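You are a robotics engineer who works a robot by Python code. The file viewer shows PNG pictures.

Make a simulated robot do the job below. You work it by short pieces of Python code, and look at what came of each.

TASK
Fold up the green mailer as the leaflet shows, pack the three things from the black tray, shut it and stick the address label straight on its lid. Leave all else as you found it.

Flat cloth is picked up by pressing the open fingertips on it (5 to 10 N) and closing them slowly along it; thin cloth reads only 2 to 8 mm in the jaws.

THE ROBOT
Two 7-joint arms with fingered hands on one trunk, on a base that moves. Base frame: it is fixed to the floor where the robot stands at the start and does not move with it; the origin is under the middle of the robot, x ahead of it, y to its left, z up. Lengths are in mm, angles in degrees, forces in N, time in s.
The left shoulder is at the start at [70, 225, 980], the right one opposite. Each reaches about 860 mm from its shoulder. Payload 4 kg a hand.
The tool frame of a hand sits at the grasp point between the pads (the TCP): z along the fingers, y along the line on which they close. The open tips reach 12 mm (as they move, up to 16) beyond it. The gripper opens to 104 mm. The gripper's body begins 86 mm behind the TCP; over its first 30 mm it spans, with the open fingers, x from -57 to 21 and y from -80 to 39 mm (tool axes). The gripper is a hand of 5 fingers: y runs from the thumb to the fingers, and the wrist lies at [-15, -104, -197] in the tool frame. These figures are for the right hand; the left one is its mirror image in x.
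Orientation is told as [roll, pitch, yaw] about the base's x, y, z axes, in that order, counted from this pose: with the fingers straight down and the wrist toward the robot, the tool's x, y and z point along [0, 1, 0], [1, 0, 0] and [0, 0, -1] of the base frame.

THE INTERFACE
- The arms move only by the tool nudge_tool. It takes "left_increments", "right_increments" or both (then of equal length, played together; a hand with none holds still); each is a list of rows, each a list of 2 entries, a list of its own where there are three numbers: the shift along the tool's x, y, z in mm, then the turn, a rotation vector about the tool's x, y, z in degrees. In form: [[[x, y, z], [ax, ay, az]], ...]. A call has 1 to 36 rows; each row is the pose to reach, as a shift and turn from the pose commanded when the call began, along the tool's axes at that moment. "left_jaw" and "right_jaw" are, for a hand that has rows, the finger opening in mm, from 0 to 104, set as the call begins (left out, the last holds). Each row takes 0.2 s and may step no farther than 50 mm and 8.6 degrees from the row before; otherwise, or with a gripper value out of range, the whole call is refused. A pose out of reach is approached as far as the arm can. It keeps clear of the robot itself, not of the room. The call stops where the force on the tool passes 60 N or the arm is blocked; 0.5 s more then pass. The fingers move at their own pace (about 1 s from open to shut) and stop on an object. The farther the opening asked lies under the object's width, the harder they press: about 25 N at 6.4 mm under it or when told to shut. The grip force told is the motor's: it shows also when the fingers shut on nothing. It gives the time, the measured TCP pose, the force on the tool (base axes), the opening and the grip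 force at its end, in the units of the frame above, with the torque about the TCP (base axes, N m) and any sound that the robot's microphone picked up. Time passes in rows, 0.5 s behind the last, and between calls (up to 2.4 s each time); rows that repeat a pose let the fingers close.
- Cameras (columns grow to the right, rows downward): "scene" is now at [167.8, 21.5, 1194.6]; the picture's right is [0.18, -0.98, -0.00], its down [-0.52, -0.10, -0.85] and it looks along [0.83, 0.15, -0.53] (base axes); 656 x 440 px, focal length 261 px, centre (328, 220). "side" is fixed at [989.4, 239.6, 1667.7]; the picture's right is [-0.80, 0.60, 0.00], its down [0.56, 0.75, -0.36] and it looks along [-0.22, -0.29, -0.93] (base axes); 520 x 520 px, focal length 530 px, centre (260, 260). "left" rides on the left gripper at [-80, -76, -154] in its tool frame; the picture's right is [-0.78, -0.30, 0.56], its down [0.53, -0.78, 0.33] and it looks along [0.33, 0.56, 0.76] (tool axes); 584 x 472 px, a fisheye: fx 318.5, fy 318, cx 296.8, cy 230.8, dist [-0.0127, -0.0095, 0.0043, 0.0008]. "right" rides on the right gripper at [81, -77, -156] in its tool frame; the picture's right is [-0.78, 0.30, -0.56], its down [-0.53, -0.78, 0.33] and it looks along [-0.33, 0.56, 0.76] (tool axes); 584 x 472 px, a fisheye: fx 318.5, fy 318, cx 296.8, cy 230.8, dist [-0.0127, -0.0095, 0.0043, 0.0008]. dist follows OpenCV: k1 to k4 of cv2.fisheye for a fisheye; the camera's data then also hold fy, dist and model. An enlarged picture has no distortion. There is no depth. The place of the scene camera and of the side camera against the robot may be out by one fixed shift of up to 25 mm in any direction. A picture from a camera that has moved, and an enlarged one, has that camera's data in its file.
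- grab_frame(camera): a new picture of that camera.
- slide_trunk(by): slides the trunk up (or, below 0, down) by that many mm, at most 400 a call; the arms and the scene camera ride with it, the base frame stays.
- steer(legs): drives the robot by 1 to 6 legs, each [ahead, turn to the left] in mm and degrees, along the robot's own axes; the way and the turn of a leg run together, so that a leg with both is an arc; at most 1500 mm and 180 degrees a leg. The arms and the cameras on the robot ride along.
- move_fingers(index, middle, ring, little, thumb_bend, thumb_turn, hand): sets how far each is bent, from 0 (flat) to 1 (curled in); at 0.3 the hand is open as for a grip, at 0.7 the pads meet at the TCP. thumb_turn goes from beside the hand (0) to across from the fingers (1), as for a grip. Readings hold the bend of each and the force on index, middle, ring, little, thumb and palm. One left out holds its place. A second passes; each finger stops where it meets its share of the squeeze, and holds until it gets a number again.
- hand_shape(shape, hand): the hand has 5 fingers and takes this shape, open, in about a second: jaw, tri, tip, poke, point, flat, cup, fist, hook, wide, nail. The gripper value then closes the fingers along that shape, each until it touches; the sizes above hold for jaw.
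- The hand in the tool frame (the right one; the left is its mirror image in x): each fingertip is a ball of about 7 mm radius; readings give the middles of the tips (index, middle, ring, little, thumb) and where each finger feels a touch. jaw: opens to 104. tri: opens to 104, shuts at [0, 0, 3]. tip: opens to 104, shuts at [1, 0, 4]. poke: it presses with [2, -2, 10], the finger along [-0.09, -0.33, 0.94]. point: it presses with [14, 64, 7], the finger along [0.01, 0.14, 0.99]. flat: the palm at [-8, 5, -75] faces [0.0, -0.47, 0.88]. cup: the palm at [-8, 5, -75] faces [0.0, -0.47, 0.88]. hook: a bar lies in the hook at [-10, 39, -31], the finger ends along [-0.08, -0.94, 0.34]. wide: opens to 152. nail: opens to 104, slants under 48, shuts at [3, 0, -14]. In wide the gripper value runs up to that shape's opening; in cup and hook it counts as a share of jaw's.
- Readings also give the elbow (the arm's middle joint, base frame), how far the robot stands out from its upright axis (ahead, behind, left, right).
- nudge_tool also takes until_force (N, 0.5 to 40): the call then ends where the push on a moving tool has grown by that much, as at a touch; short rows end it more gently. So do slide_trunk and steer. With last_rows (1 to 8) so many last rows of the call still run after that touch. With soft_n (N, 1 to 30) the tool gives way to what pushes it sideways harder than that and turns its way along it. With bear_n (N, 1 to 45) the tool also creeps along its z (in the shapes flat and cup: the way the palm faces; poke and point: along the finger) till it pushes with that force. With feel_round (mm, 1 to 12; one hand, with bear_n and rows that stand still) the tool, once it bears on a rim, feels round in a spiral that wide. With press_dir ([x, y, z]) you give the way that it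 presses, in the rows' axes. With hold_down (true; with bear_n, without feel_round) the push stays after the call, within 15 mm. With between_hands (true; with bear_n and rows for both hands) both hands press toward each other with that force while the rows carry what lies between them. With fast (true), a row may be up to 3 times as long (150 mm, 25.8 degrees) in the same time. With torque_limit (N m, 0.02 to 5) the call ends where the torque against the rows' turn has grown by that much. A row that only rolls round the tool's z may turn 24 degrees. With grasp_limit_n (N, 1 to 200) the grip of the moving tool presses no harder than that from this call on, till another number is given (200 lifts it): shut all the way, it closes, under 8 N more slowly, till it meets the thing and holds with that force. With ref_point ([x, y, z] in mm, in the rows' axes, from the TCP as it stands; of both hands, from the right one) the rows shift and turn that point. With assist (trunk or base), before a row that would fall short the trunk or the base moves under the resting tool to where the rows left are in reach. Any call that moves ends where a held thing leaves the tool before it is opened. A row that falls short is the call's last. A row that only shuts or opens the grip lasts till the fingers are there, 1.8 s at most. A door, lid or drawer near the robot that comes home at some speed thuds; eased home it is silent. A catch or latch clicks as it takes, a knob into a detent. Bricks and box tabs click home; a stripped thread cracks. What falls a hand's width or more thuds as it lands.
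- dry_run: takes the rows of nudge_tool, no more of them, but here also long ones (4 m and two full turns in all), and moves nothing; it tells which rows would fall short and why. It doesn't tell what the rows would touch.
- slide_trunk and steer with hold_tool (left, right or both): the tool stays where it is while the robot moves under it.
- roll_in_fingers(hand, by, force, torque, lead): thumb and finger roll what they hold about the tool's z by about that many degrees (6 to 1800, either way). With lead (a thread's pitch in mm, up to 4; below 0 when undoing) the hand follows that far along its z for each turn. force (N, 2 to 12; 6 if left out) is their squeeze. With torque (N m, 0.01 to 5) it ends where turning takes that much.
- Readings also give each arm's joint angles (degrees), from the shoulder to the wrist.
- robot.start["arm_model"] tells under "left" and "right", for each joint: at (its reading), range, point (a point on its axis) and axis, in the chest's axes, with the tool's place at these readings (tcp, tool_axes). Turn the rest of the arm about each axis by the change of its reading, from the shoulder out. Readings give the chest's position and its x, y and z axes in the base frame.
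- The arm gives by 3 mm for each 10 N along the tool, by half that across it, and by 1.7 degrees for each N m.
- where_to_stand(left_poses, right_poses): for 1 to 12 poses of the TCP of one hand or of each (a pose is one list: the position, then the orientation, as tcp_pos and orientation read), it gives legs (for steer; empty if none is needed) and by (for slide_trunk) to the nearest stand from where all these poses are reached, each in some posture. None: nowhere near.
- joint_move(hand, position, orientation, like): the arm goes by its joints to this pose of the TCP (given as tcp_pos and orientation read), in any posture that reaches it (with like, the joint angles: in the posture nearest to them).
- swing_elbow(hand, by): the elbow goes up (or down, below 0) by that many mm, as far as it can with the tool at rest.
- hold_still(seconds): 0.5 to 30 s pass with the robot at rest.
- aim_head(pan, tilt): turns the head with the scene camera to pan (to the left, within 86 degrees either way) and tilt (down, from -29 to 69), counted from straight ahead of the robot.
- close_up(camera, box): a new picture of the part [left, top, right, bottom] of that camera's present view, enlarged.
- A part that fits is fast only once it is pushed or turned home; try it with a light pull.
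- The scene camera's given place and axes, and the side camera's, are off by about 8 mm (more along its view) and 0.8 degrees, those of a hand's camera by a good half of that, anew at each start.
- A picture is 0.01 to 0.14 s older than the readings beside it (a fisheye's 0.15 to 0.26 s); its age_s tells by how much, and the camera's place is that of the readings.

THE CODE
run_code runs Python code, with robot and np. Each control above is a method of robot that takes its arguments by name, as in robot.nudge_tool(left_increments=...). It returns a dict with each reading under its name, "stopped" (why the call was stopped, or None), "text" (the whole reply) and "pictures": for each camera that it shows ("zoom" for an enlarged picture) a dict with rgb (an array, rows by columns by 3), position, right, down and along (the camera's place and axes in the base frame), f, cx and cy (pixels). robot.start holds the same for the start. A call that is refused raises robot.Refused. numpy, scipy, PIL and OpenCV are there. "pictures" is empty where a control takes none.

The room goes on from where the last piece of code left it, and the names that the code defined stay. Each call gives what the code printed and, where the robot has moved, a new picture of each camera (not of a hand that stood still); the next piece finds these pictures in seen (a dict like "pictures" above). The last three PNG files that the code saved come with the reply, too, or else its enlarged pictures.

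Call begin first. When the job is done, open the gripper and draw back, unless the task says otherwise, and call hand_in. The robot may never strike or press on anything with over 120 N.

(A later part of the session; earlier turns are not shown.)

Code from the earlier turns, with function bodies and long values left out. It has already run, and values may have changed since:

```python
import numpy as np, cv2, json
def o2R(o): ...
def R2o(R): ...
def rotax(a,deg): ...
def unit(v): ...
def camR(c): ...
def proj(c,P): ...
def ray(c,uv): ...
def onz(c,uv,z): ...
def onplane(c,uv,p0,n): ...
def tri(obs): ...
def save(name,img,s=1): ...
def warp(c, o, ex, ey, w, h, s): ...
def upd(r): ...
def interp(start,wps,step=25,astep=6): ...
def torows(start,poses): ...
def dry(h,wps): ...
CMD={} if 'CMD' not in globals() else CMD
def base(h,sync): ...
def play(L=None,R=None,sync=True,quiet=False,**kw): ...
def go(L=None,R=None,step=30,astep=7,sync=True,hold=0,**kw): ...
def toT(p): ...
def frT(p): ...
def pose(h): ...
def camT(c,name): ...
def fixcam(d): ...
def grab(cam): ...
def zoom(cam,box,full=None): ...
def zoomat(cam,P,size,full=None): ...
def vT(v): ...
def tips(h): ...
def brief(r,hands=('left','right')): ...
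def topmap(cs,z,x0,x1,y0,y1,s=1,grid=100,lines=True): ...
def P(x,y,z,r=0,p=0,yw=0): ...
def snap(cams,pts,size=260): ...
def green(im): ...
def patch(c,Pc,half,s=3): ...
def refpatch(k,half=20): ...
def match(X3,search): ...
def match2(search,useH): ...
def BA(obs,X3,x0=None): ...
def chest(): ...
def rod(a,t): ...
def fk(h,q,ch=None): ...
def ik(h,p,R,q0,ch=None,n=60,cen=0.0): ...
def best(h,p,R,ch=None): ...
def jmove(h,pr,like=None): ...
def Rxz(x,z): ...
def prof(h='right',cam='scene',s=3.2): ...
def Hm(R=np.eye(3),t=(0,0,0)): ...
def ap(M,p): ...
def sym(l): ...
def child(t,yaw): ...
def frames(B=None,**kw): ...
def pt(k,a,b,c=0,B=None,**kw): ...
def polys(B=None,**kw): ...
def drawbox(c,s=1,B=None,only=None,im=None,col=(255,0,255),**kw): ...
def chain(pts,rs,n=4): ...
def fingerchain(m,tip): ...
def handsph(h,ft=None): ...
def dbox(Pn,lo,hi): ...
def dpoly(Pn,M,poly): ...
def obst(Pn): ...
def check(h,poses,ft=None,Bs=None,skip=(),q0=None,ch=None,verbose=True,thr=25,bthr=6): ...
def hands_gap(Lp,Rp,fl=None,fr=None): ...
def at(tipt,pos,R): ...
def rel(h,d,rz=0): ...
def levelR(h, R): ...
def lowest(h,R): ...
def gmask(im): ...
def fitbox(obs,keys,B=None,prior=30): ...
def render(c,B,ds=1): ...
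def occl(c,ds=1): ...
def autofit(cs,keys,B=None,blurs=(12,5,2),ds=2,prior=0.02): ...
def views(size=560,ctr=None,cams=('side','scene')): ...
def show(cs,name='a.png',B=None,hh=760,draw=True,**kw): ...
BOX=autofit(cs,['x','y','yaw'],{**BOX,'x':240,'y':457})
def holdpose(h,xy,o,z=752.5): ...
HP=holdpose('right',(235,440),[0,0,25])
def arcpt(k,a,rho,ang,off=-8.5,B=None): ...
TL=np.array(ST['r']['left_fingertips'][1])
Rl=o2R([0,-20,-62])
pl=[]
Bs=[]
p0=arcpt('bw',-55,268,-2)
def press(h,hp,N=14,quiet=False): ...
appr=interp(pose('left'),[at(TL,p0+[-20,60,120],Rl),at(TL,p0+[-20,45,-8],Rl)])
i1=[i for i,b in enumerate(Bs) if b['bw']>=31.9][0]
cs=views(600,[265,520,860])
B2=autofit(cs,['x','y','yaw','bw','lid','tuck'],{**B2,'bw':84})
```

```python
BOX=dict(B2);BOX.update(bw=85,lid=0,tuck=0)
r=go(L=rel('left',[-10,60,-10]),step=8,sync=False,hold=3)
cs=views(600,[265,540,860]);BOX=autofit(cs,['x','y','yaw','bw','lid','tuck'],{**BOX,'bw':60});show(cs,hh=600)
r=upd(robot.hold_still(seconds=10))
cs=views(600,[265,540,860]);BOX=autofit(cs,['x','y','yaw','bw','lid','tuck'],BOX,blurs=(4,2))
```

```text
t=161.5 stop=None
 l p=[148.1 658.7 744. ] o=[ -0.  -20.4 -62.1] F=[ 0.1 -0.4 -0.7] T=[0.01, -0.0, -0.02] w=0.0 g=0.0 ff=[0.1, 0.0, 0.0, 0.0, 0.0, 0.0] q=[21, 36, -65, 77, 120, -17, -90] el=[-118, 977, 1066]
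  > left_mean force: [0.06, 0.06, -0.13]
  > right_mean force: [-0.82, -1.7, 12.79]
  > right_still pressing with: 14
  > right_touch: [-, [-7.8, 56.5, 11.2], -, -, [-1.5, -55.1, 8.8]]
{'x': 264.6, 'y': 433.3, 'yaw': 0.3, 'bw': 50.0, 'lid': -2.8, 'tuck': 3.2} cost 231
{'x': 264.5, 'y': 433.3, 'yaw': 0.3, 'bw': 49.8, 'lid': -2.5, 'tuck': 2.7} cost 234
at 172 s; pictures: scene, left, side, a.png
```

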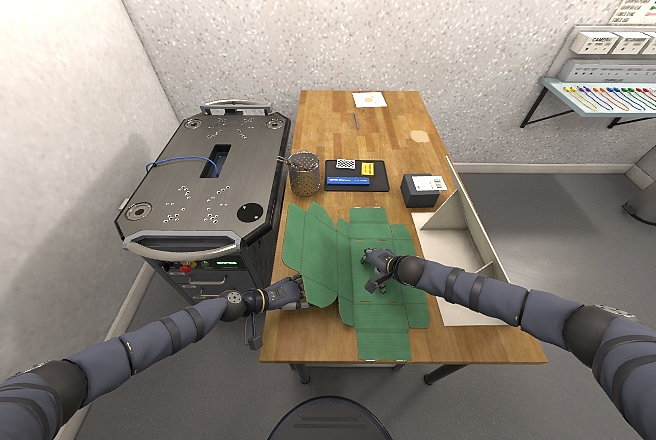

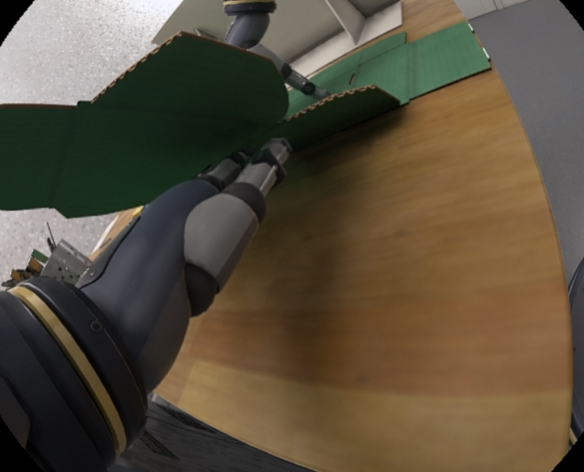

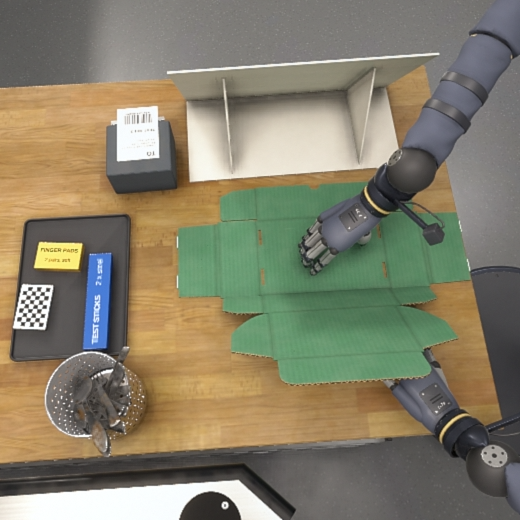

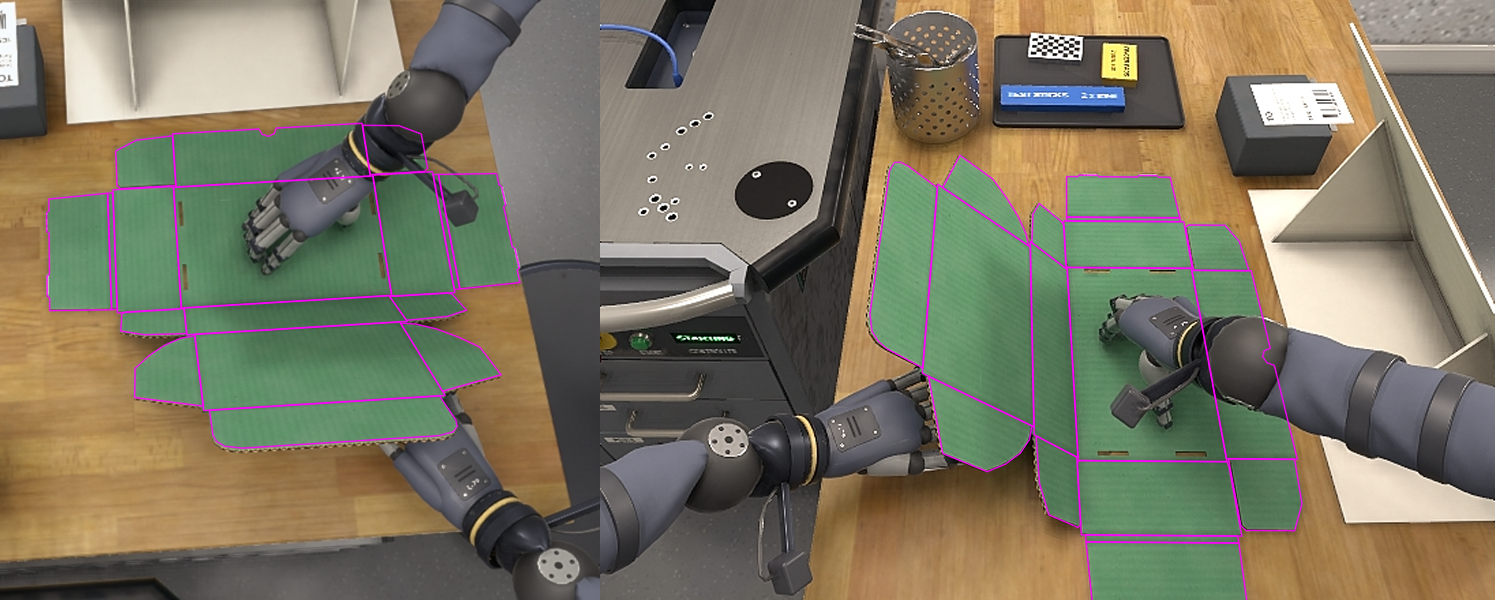

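```python
r=go(R=(pose('right')[0]+[0,0,45],pose('right')[1]),quiet=True)
HP=holdpose('right',(24,433),[0,0,88])
path=interp(pose('right'),[(HP[0]+[0,0,45],HP[1])])
check('right',path+[HP],thr=45);check('right',[HP],Bs={**BOX,'bw':135,'lid':0},bthr=15,q0=best('right',*HP)[0])
def arcpath(h,tip,R,k,a,key,off=-8.5,B=None,da=5,ds=12):
    pl=[];Bs=[];B=B or BOX
    key=[tuple(x) for x in key]
    for j,((r0,a0),(r1,a1)) in enumerate(zip(key[:-1],key[1:])):
        n=int(max(abs(r1-r0)/ds,abs(a1-a0)*r0*np.pi/180/ds,abs(a1-a0)/da))+1
        for t in np.arange(0 if j==0 else 1,n+1)/n:
            rho,an=r0+(r1-r0)*t,a0+(a1-a0)*t;Rr=R(an) if callable(R) else R
            pl.append(at(tip,arcpt(k,a,rho,an,off,B),Rr));Bs.append({**B,k:an})
    return pl,Bs
Rl=o2R([0,-17,-72])
pl,Bs=arcpath('left',TL,Rl,'bw',-70,[(59,45),(59,120)],off=-10)
check('left',pl,Bs=Bs);print(hands_gap(pl,[HP]))
```

```text
right rows 12 min joint margin 35 at 10 [25, 54, -72, 109, 70, -39, -46] ik err 0.0 at 11
  iM-index 1@11; iM-middle 1@11; iM-ring 4@11; iM-thumb 1@11; leaf-arm 24@0; table-index 3@11; table-little 24@11; table-middle 3@11; table-ring 6@11; table-thumb 3@11
right rows 1 min joint margin 44 at 0 [6, 43, -50, 100, 67, -48, -60] ik err 0.0 at 0
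  eBM-little 5@0; iM-index 1@0; iM-middle 1@0; iM-ring 4@0; iM-thumb 1@0; tM-ring 11@0; table-index 3@0; table-little 24@0; table-middle 3@0; table-ring 6@0; table-thumb 3@0
left rows 17 min joint margin 42 at 16 [15, 19, -45, 75, 77, -38, -69] ik err 0.0 at 10
  bw-index 3@0; bw-middle 2@16; dM-index 6@0; lid-index 2@0
(53, 16, 'thumb', 'little')
at 172 s; pictures: scene, right, side
```

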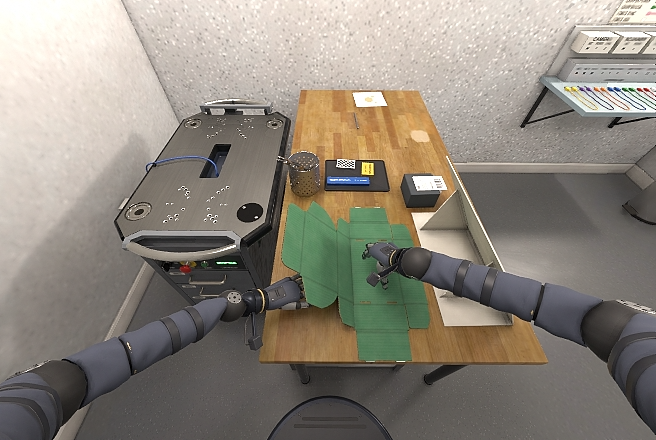

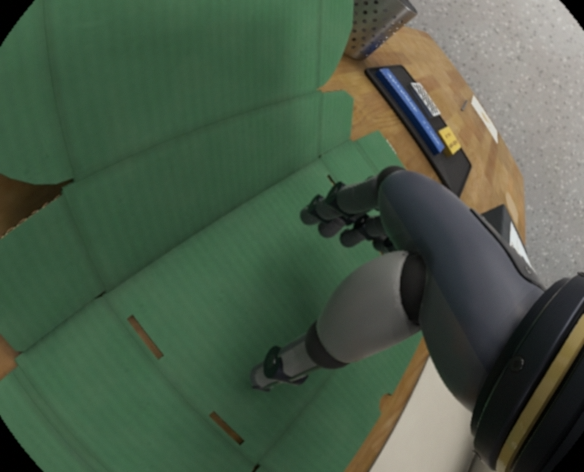

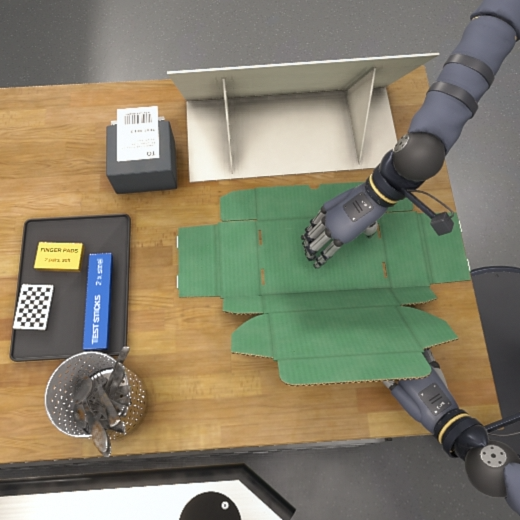

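```python
HP=holdpose('right',(20,433),[0,0,88])
r=go(R=[P(130,455,815,0,0,40),(HP[0]+[0,0,45],HP[1])],quiet=True)
r=press('right',HP,24)
r=play(L=interp(pose('left'),[pl[0]],10,4)+pl[1:]+[pl[-1]]*3)
cs=views(600,[265,470,860]);B2=autofit(cs,['x','y','yaw','bw','lid'],{**BOX,'bw':120,'lid':0});show(cs,'b.png',B=B2,hh=600)
r=play(L=pl[::-1][:11]+[pl[-11]]*2,sync=False)
cs=views(600,[265,500,860]);BOX=autofit(cs,['x','y','yaw','bw','lid'],{**B2,'bw':88});show(cs,hh=600)
```

```text
t=178.7 stop=None
 r p=[ 21.2 436.3 763.3] o=[-0.5 -1.7 88.2] F=[-3.1 -7.9 25.9] T=[0.63, -0.19, 0.04] w=94.7 g=0.0 ff=[0.0, 19.4, 0.0, 0.1, 6.7, 0.0] q=[65, 42, -133, 100, 58, -2, -13] el=[10, 135, 1198]
  > left_mean force: [-0.16, -0.11, -0.06]
  > right_mean force: [-4.04, -3.2, 21.1]
  > right_still pressing with: 24
  > right_touch: [-, [-7.8, 53.9, 12.3], -, -, [0.2, -56.2, 7.9]]
t=183.6 stop=None
 l p=[155.3 575.1 758.2] o=[ -0.1 -17.3 -71.7] F=[-0.3  2.9  0.7] T=[-0.31, -0.02, 0.15] w=0.0 g=0.1 ff=[0.0, 3.1, 0.1, 0.0, 0.0, 0.0] q=[36, 28, -82, 74, 108, -17, -72] el=[-48, 935, 1075]
  > left_mean force: [1.89, 2.4, 0.14]
  > left_touch: [-, [5.5, 115.4, -21.2], -, -, -]
  > right_mean force: [-0.04, 1.05, 23.6]
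  > right_still pressing with: 24
  > right_touch: [-, [-8.9, 54.9, 12.1], -, -, [1.9, -59.9, 9.5]]
{'x': 263.3, 'y': 425.7, 'yaw': -1.3, 'bw': 115.8, 'lid': -6.0} cost 226
t=187.4 stop=None
 l p=[154.5 622.9 756.1] o=[ -0.1 -17.1 -71.9] F=[-0.3  0.3  0.5] T=[0.03, 0.01, 0.0] w=0.0 g=0.1 ff=[0.0, 0.1, 0.0, 0.0, 0.1, 0.1] q=[31, 33, -75, 75, 112, -22, -80] el=[-70, 958, 1077]
  > left_mean force: [0.16, 0.08, -0.05]
  > right_mean force: [0.8, 1.07, 23.82]
  > right_still pressing with: 24
  > right_touch: [-, [-7.8, 55.3, 11.6], -, -, [2.2, -60.2, 7.8]]
{'x': 262.5, 'y': 424.5, 'yaw': -1.1, 'bw': 75.5, 'lid': -4.0} cost 417
at 187 s; pictures: scene, right, left, side, b.png, a.png
```

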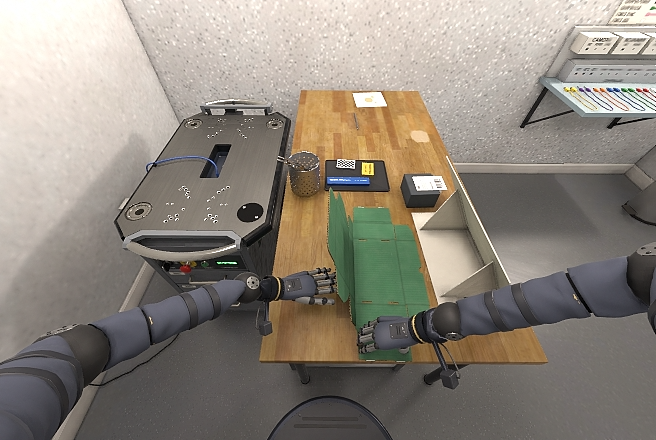

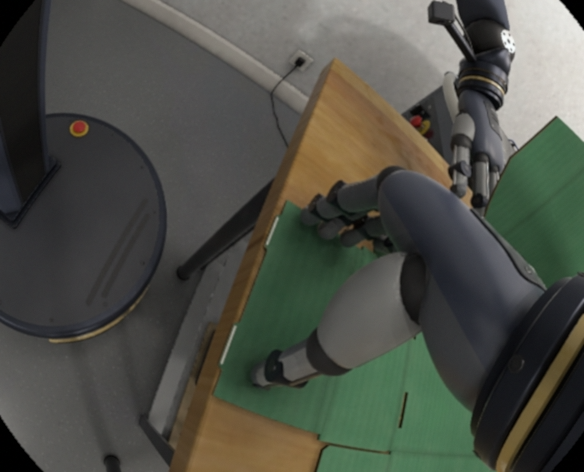

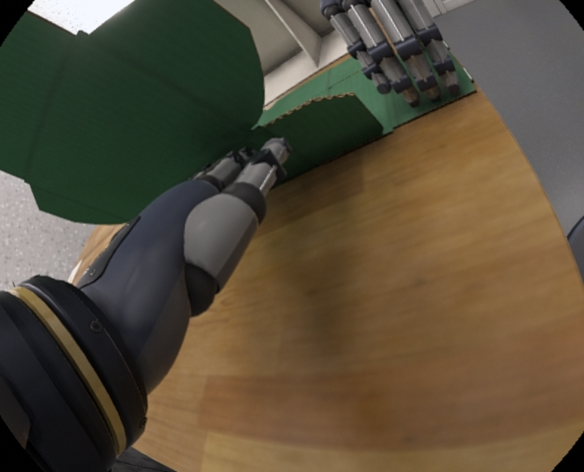

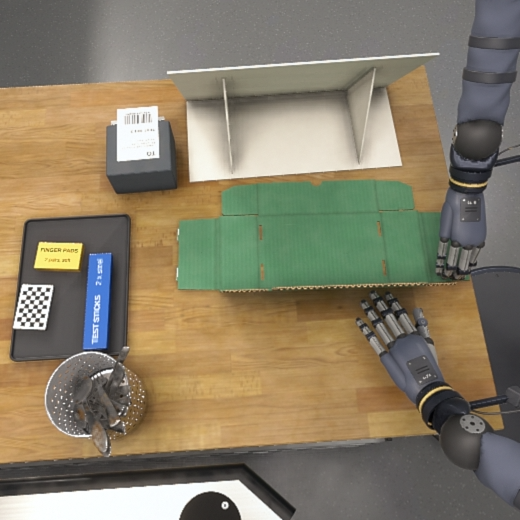

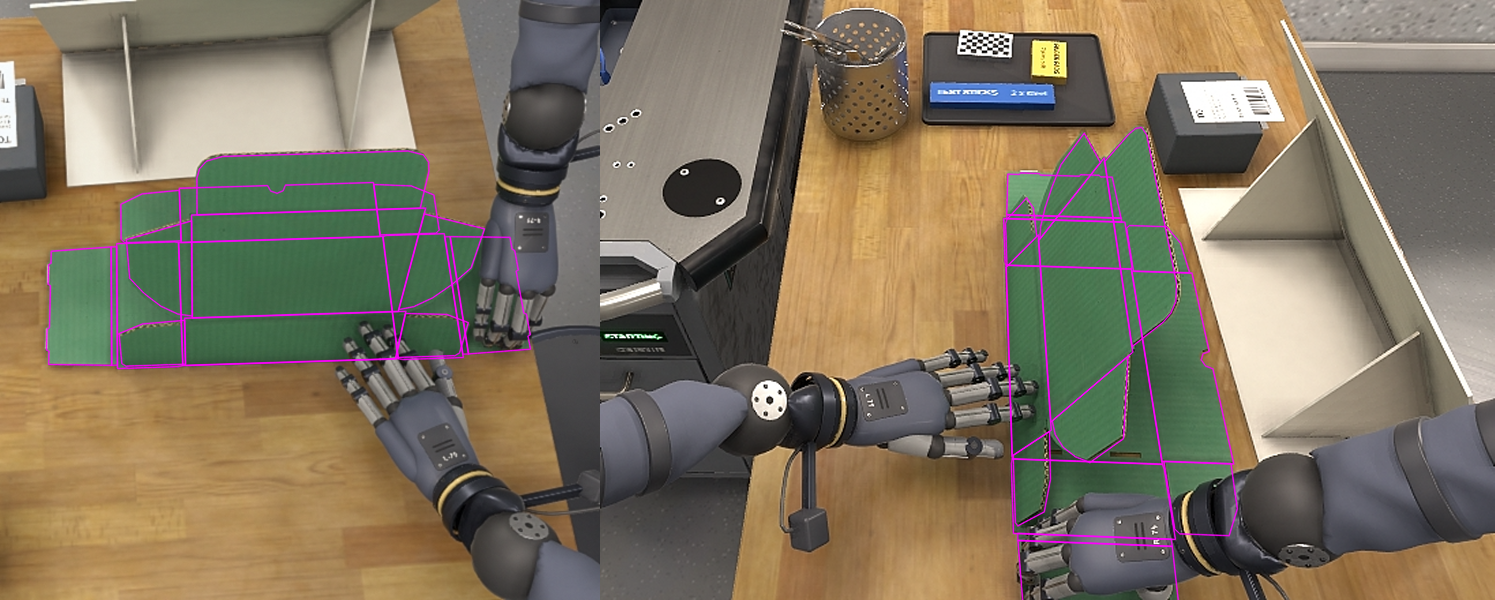

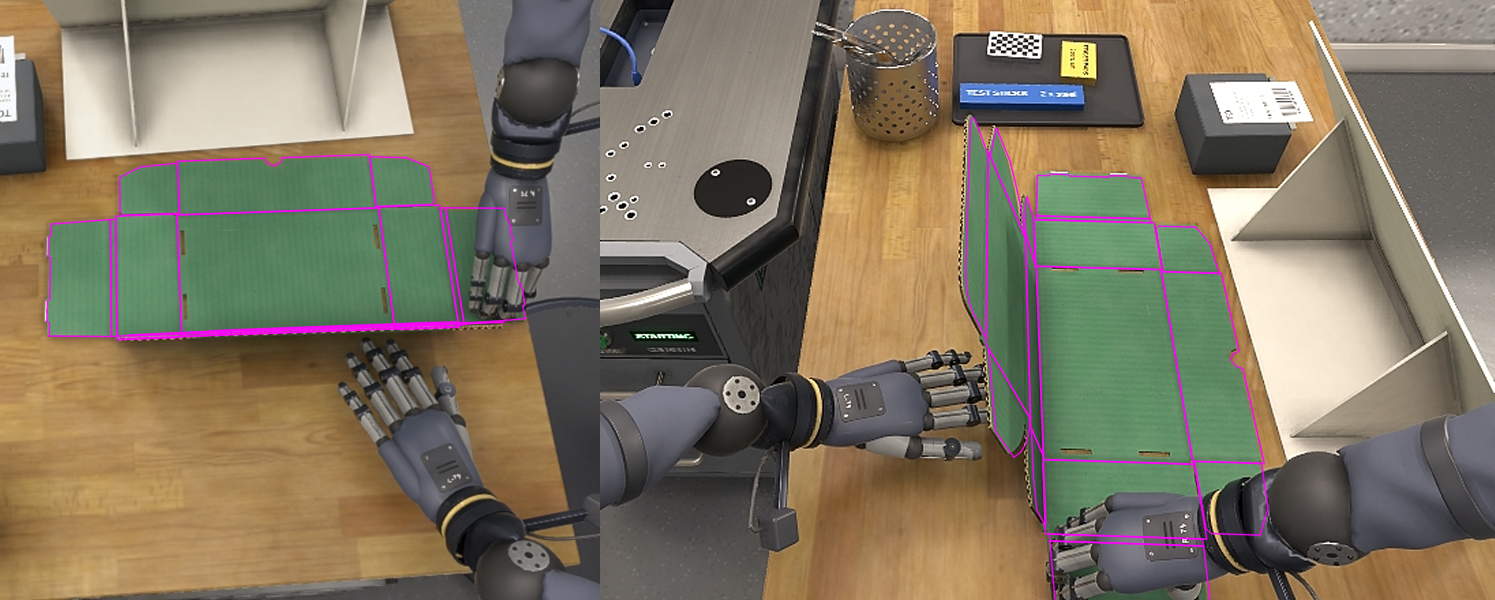

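```python
BOX.update(bw=73,lid=0)
pl,Bs=arcpath('left',TL,Rl,'bw',-66,[(60,68),(60,136)],off=-10)
r=play(L=interp(pose('left'),[pl[0]],10,4)+pl[1:]+[pl[-1]]*3)
cs=views(600,[265,420,860]);B2=autofit(cs,['x','y','yaw','bw'],{**BOX,'bw':130,'lid':0});show(cs,'b.png',B=B2,hh=600)
r=play(L=pl[::-1]+[pl[0]]*2,sync=False)
cs=views(600,[265,480,860]);BOX=autofit(cs,['x','y','yaw','bw'],{**B2,'bw':88});show(cs,hh=600)
```

```text
t=191.5 stop=None
 l p=[157.7 549.1 752.3] o=[ -0.2 -17.4 -72. ] F=[-1.5  2.7  2.9] T=[-0.34, -0.2, 0.01] w=96.1 g=0.1 ff=[0.0, 3.6, 0.0, 0.0, 0.0, 0.0] q=[36, 24, -83, 70, 107, -16, -71] el=[-42, 913, 1073]
  > left_mean force: [1.17, 2.79, 2.16]
  > left_touch: [-, [9.0, 110.4, -18.4], -, -, -]
  > right_mean force: [-0.93, -2.81, 25.46]
  > right_still pressing with: 24
  > right_touch: [-, [-8.1, 56.9, 11.9], -, -, [4.2, -60.5, 8.5]]
{'x': 263.3, 'y': 421.9, 'yaw': -2.1, 'bw': 130.4} cost 66
t=195.4 stop=None
 l p=[159.1 621.2 752.4] o=[ -0.2 -16.6 -71.9] F=[-1.6  0.4  0.1] T=[-0.01, -0.01, 0.0] w=96.1 g=0.0 ff=[0.0, 0.1, 0.1, 0.0, 0.1, 0.0] q=[32, 32, -76, 73, 112, -22, -80] el=[-67, 953, 1078]
  > left_mean force: [-0.02, -0.04, 0.03]
  > right_mean force: [-1.1, -2.03, 23.17]
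  > right_still pressing with: 24
  > right_touch: [-, [-9.1, 55.4, 10.8], -, -, [4.3, -60.8, 9.2]]
{'x': 261.9, 'y': 422.0, 'yaw': -2.0, 'bw': 91.1} cost 485
at 195 s; pictures: scene, left, side, b.png, a.png
```

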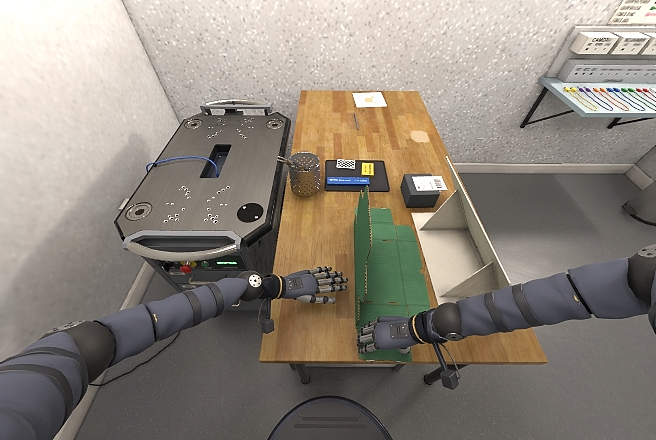

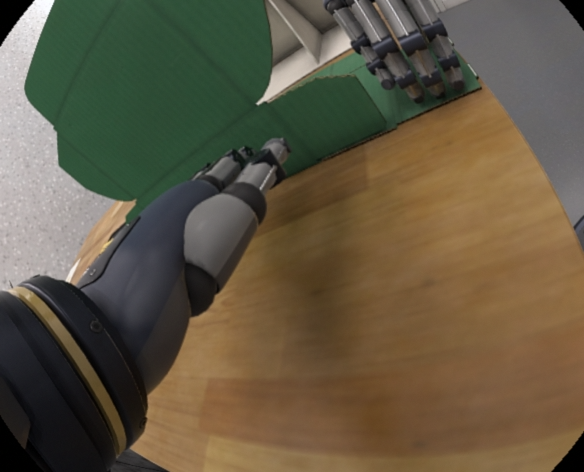

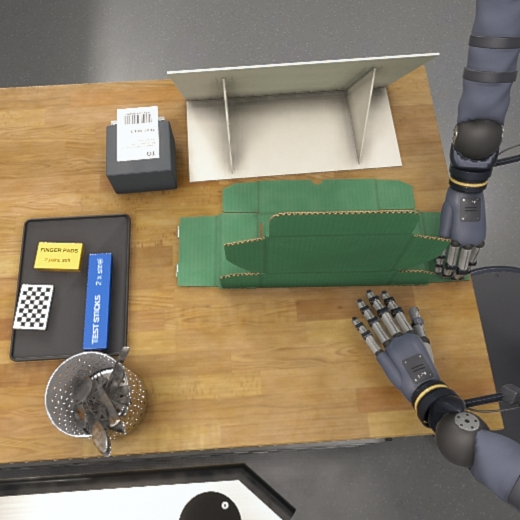

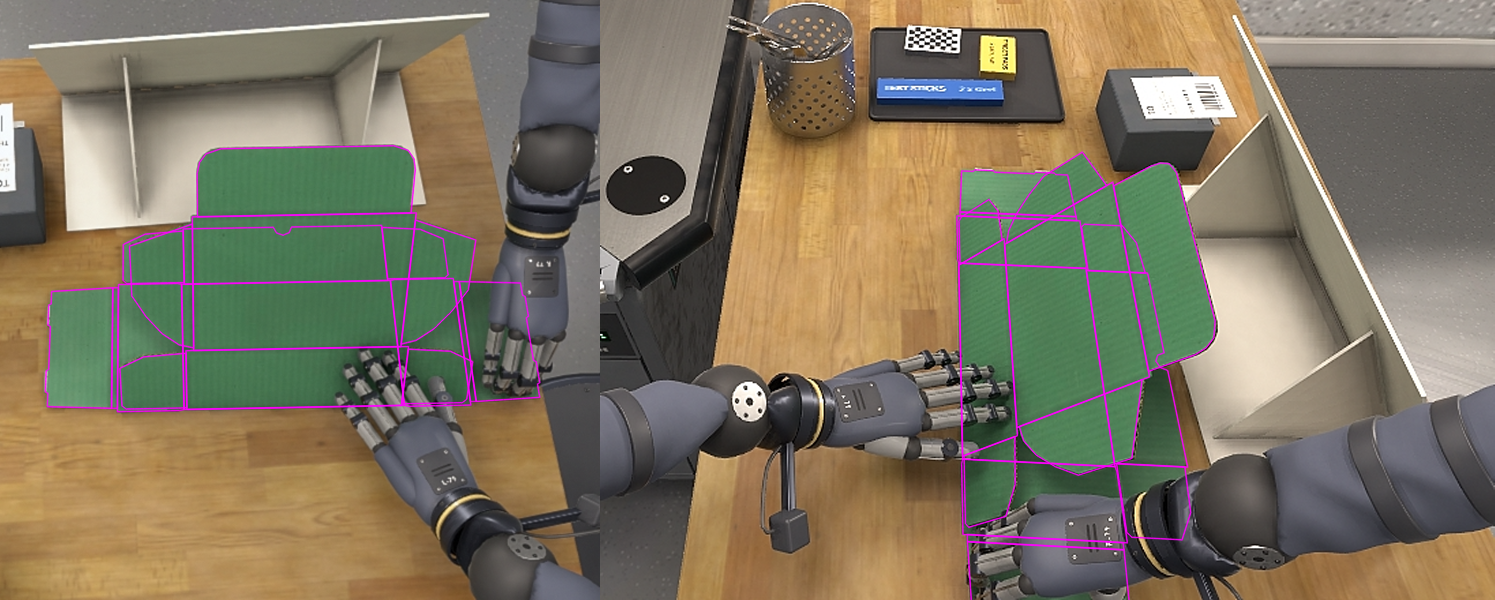

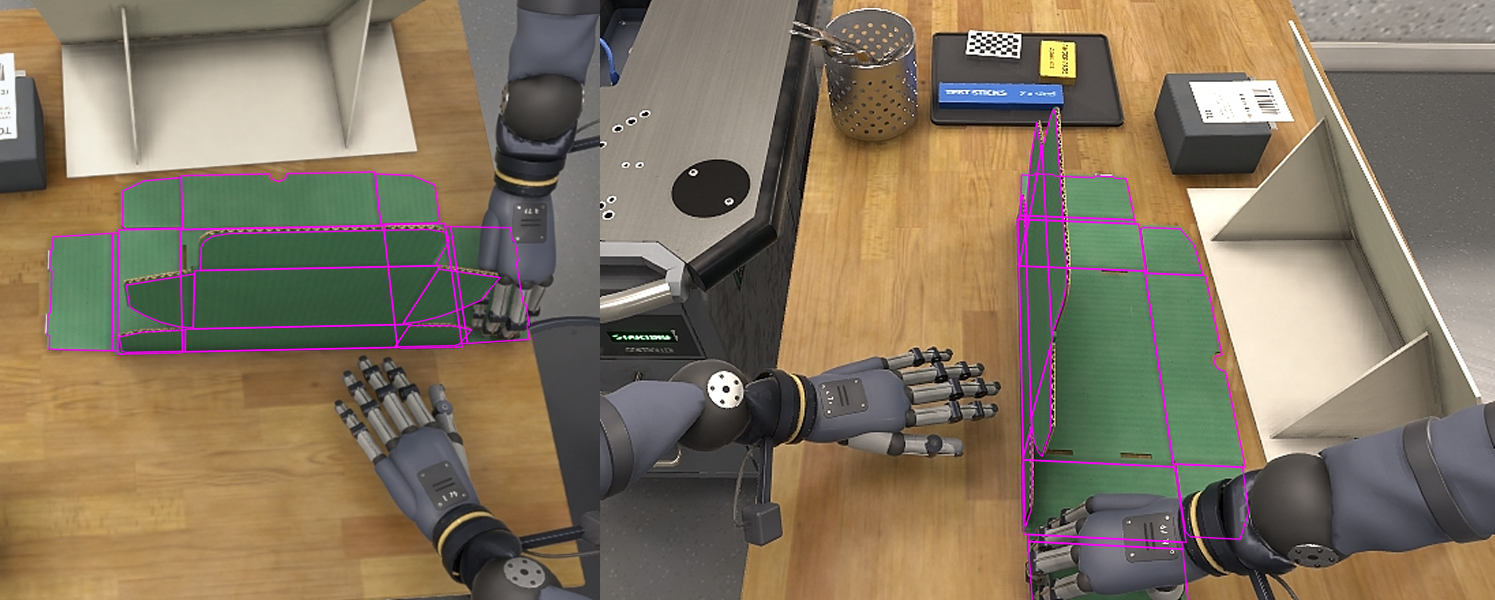

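```python
r=go(L=[(pose('left')[0]+[-30,90,30],pose('left')[1]),P(60,860,930,0,-10,-40)],quiet=True)
r=go(R=(pose('right')[0]+[-25,0,50],pose('right')[1]),quiet=True)
r=upd(robot.slide_trunk(by=120))
cs=views(600,[265,480,860]);BOX=autofit(cs,['x','y','yaw','bw'],BOX,blurs=(4,2))
g=pt('tuck',0,28);print(g)
Rg=o2R([0,0,90+BOX['yaw']])
path=interp(pose('right'),[P(0,400,1090,0,0,88),(g+[0,0,75],Rg)])
check('right',path,bthr=20,thr=40)
r=play(R=path,right_jaw=50)
c=zoomat('right',g,200);show([c,zoomat('scene',g,300)],hh=600)
```

```text
{'x': 262.0, 'y': 422.0, 'yaw': -2.0, 'bw': 91.1} cost 484
[264.4 490.2 995.6]
right rows 19 min joint margin 9 at 6 [35, 73, -66, 135, 79, -48, -35] ik err 0.0 at 18
  
t=206.9 stop=None
 r p=[ 265.6  487.2 1072. ] o=[ 0.   0.1 88. ] F=[0.5 0.3 0.8] T=[-0.0, -0.04, -0.01] w=50.3 g=0.1 ff=[0.0, 0.0, 0.0, 0.1, 0.1, 0.0] q=[79, 33, -102, 77, 118, -46, -60] el=[65, 182, 1379]
at 207 s; pictures: scene, right, left, side, a.png
```

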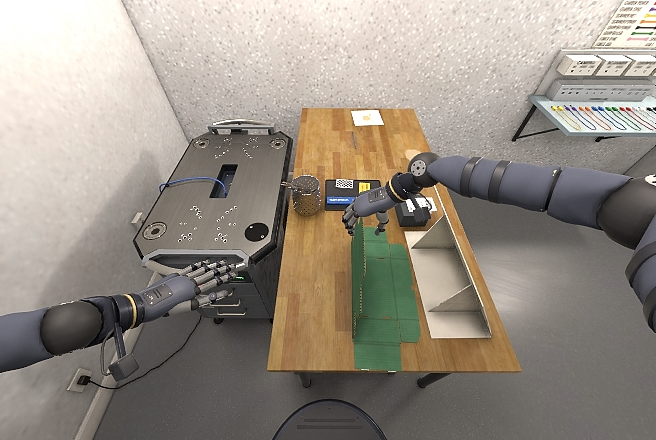

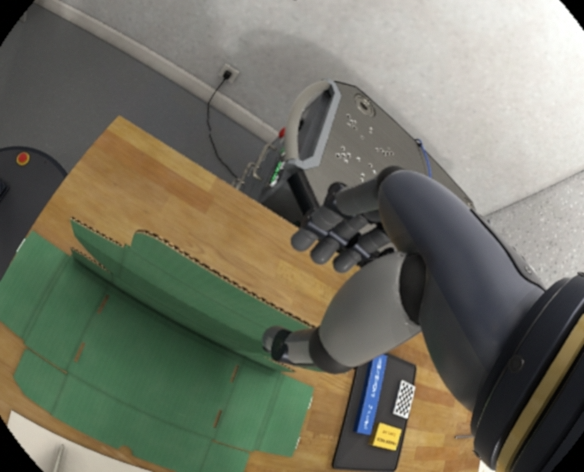

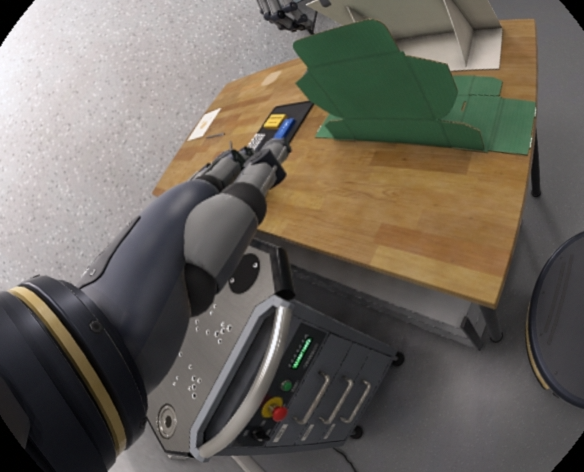

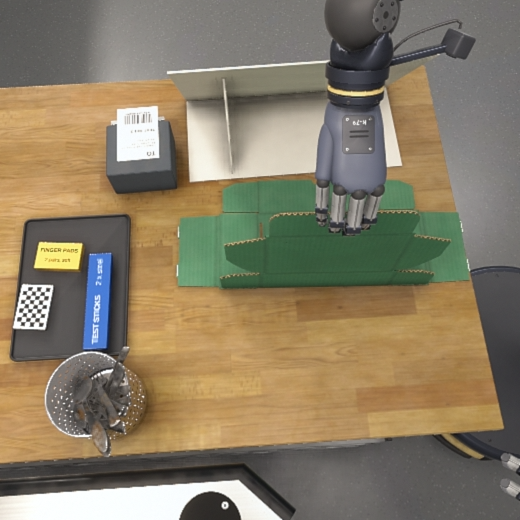

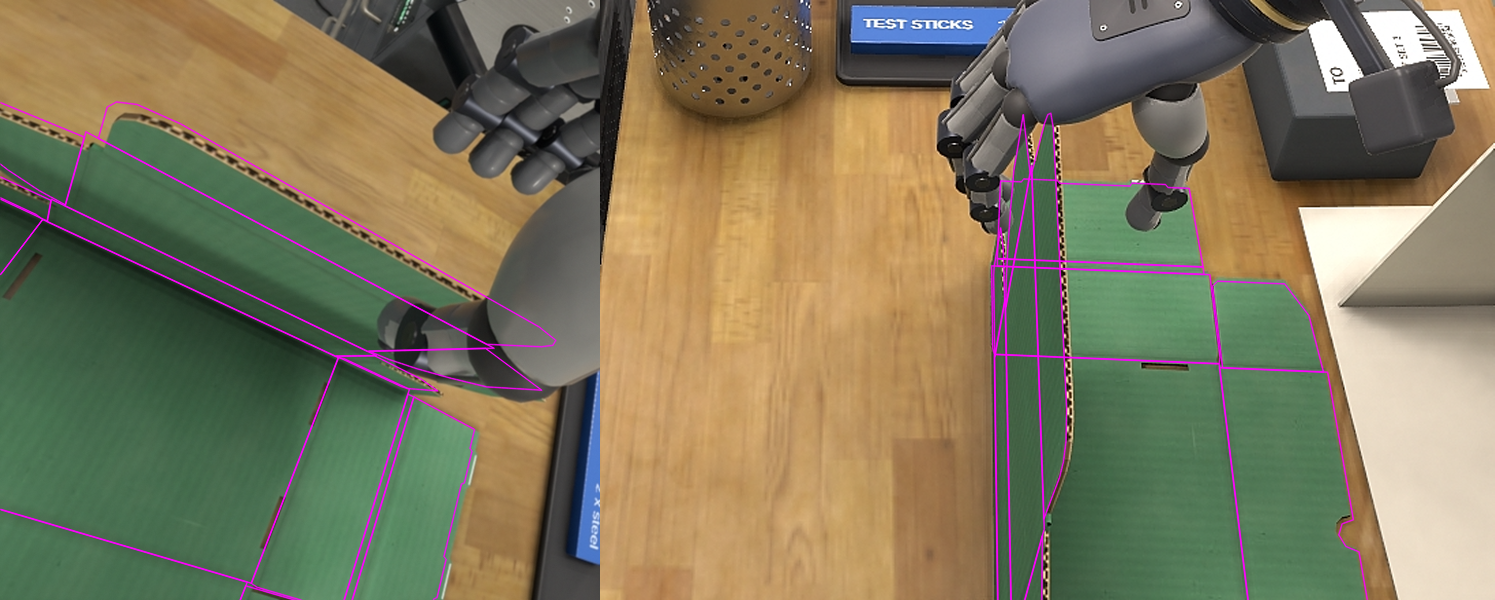

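```python
r=go(R=(g+[0,0,0],Rg),step=15,quiet=True)
r=play(R=[CMD['right']]*8,sync=False,right_jaw=0,grasp_limit_n=14)
def boxmove(h,B0,keys,step=8,astep=3,dz=0):
    # hand path that carries the box from B0 through the key poses (x,y,yaw)
    p,R=CMD[h];out=[];Bs=[];cur=np.array([B0['x'],B0['y'],B0['yaw']])
    for k in keys:
        k=np.array(k,float);n=int(max(np.linalg.norm(k[:2]-cur[:2])/step,abs(k[2]-cur[2])/astep))+1
        for t in np.arange(1,n+1)/n:
            c=cur+(k-cur)*t;Rz=rotax([0,0,1],c[2]-B0['yaw']+1e-9)
            out.append((Rz@(p-[B0['x'],B0['y'],0])+[c[0],c[1],dz],Rz@R));Bs.append({**B0,'x':c[0],'y':c[1],'yaw':c[2]})
        cur=k
    return out,Bs
r=go(R=rel('right',[0,0,6]),step=3,sync=False,quiet=True)
pl,Bs=boxmove('right',BOX,[(215,565,-12)])
r=play(R=pl+[pl[-1]]*2,sync=False)
cs=views(620,[215,580,860]);B2=autofit(cs,['x','y','yaw','bw','lid'],Bs[-1]);show(cs,B=B2,hh=600)
```

```text
t=211.7 stop=None
 r p=[263.3 492.  994.3] o=[ 0.   0.  88.1] F=[-0.2  0.5 -0.6] T=[-0.0, 0.02, 0.06] w=0.0 g=13.7 ff=[8.4, 2.8, 2.1, 0.0, 13.3, 0.0] q=[69, 28, -101, 67, 118, -43, -68] el=[61, 209, 1332]
  > left_mean force: [0.03, -0.03, 0.0]
  > right_mean force: [-0.1, -0.12, 0.07]
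  > right_touch: [[5.4, 0.8, 3.4], [-10.9, 0.4, 3.3], [-27.2, -1.3, 1.8], -, [-0.2, -1.6, 3.1]]
t=217.0 stop=None
 r p=[ 227.9  632.5 1000.1] o=[ 0.   0.  77.7] F=[-0.9  0.1  0.2] T=[-0.01, 0.02, 0.03] w=0.0 g=13.8 ff=[9.7, 1.7, 1.8, 0.3, 13.3, 0.1] q=[78, 12, -118, 74, 105, -22, -26] el=[101, 294, 1365]
  > left_mean force: [0.1, 0.06, 0.41]
  > right_mean force: [0.28, 0.05, -0.59]
  > right_touch: [[5.8, 0.6, 4.9], [-9.8, 0.0, 4.1], [-27.0, -0.8, 0.1], -, [-0.7, -3.1, 3.1]]
{'x': 211.2, 'y': 550.0, 'yaw': -15.4, 'bw': 90.4, 'lid': -3.3} cost 332
at 217 s; pictures: scene, right, side, a.png
```

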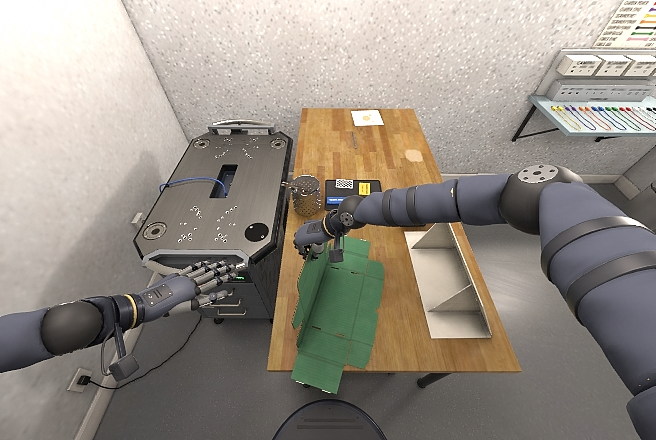

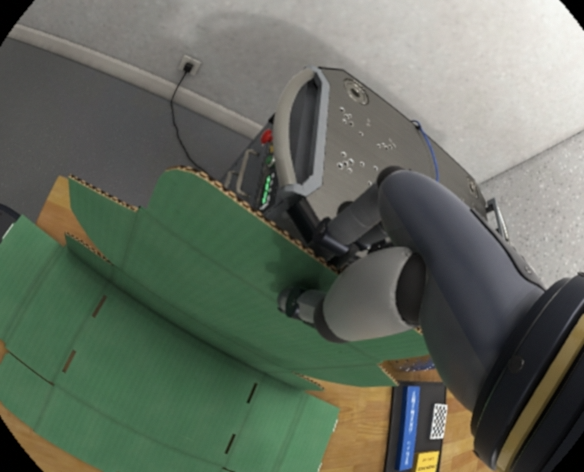

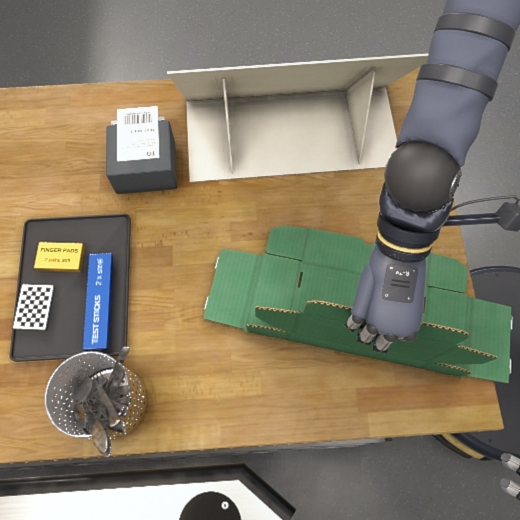

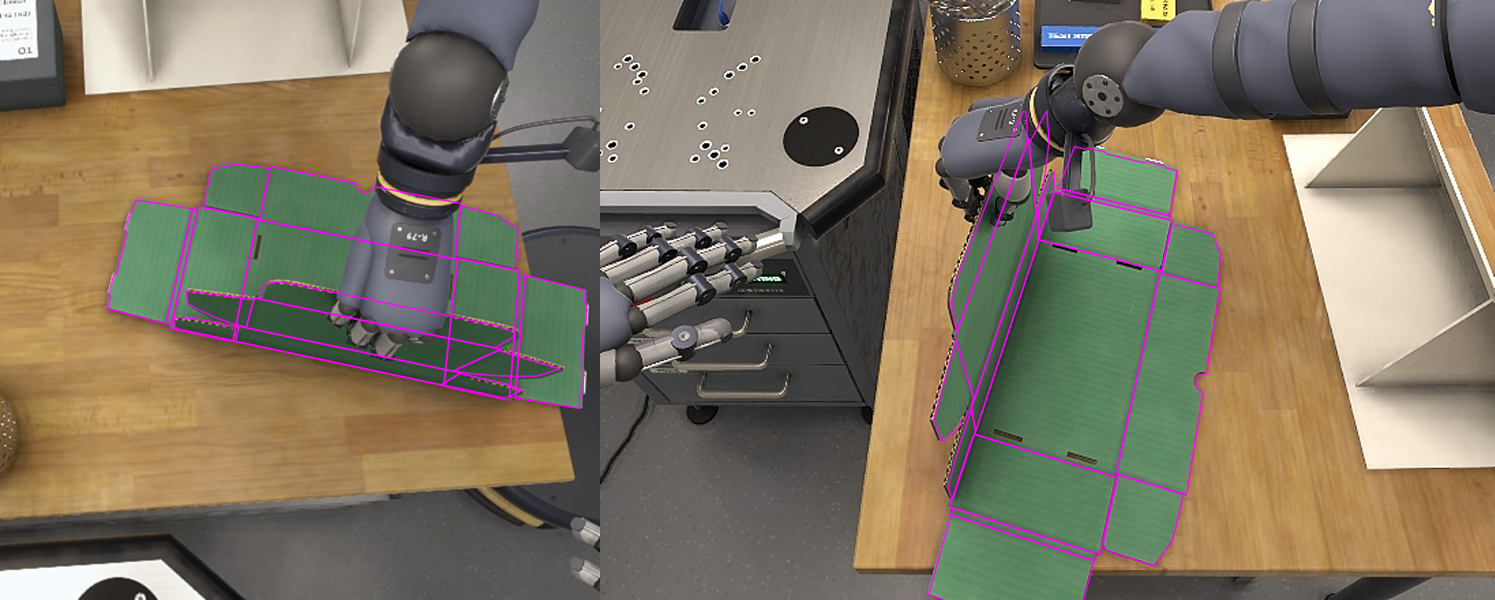

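```python
r=go(L=(pose('left')[0]+[-40,90,0],pose('left')[1]),quiet=True)
pl2,Bs2=boxmove('right',Bs[-1],[(180,590,-50),(170,595,-88)])
r=play(R=pl2+[pl2[-1]]*2,sync=False)
cs=views(620,[170,580,860]);B2=autofit(cs,['x','y','yaw','bw','lid'],{**Bs2[-1],'y':585});show(cs,B=B2,hh=600)
```

```text
t=225.2 stop=None
 r p=[ 237.8  598.4 1001.9] o=[ 0.  -0.1  2.1] F=[-0.7 -0.6 -0.7] T=[-0.03, -0.01, 0.03] w=0.0 g=14.2 ff=[8.3, 1.7, 1.9, 0.2, 12.0, 0.0] q=[63, 13, -100, 88, 24, -71, 91] el=[70, 290, 1289]
  > left_mean force: [0.02, -0.25, 0.13]
  > right_mean force: [0.12, -0.06, -0.57]
  > right_touch: [[7.5, 1.3, 4.1], [-10.4, -0.1, 3.7], [-27.8, -0.8, 1.4], -, [0.0, -2.3, 2.4]]
{'x': 156.3, 'y': 598.5, 'yaw': -91.1, 'bw': 87.8, 'lid': -0.3} cost 398
at 225 s; pictures: scene, right, left, side, a.png
```

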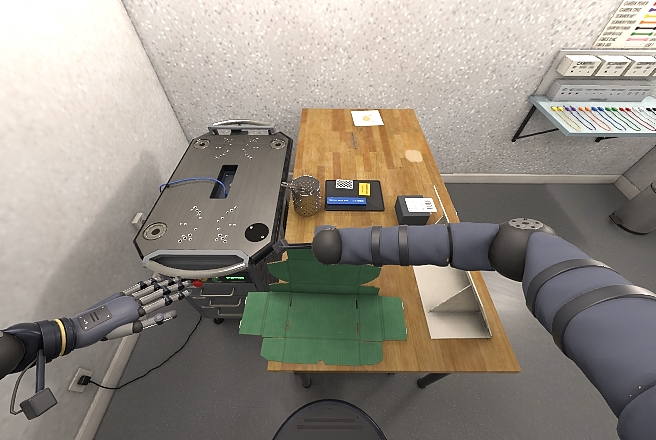

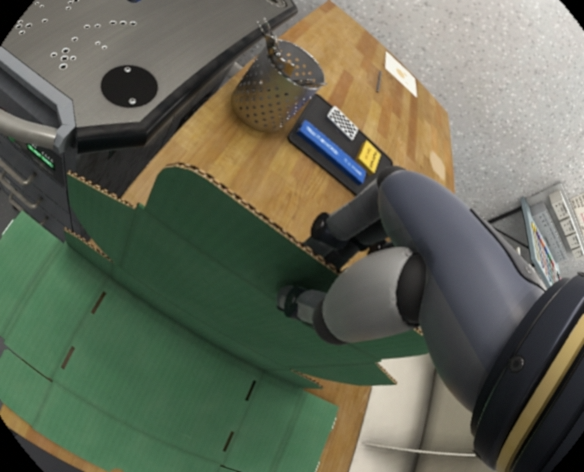

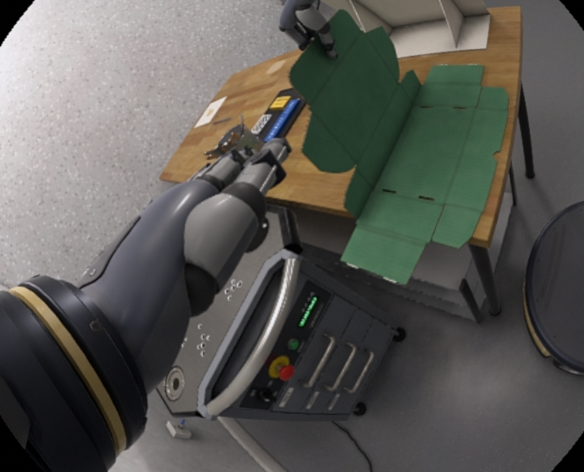

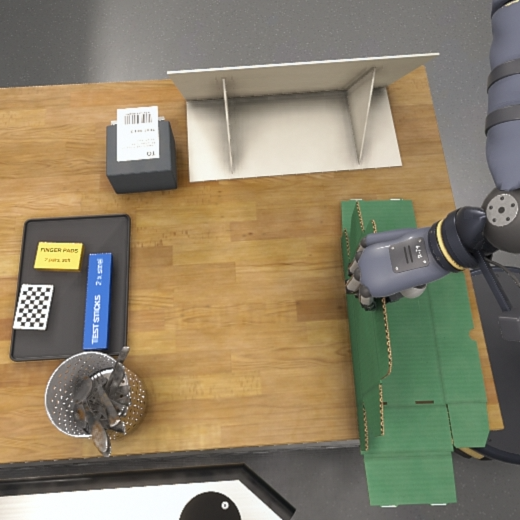

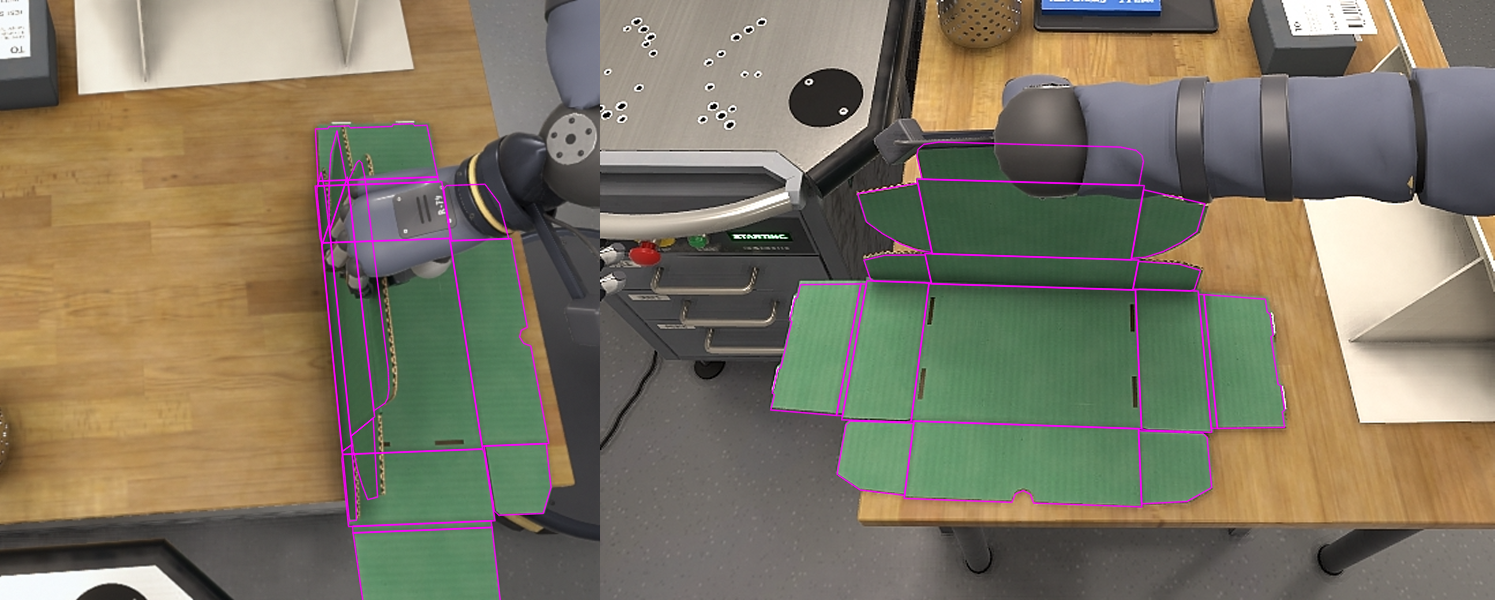

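```python
r=go(R=rel('right',[-64,-4,0],1),step=6,sync=False,quiet=True,hold=2)
r=go(R=rel('right',[0,0,-6]),step=3,sync=False,quiet=True,hold=1)
r=play(R=[CMD['right']]*5,sync=False,right_jaw=70,quiet=True)
r=go(R=rel('right',[0,0,70]),step=20,sync=False,quiet=True)
r=go(R=P(110,420,1090,0,0,0),quiet=True)
cs=views(620,[110,590,860],('side','scene','left','right'));BOX=autofit(cs,['x','y','yaw','bw','lid'],{**B2,'x':100,'bw':91});show(cs[:2],hh=600);show(cs[2:],'b.png',hh=600)
```

```text
{'x': 97.3, 'y': 592.0, 'yaw': -89.5, 'bw': 90.1, 'lid': 0.1} cost 603
at 234 s; pictures: scene, right, side, a.png, b.png
```

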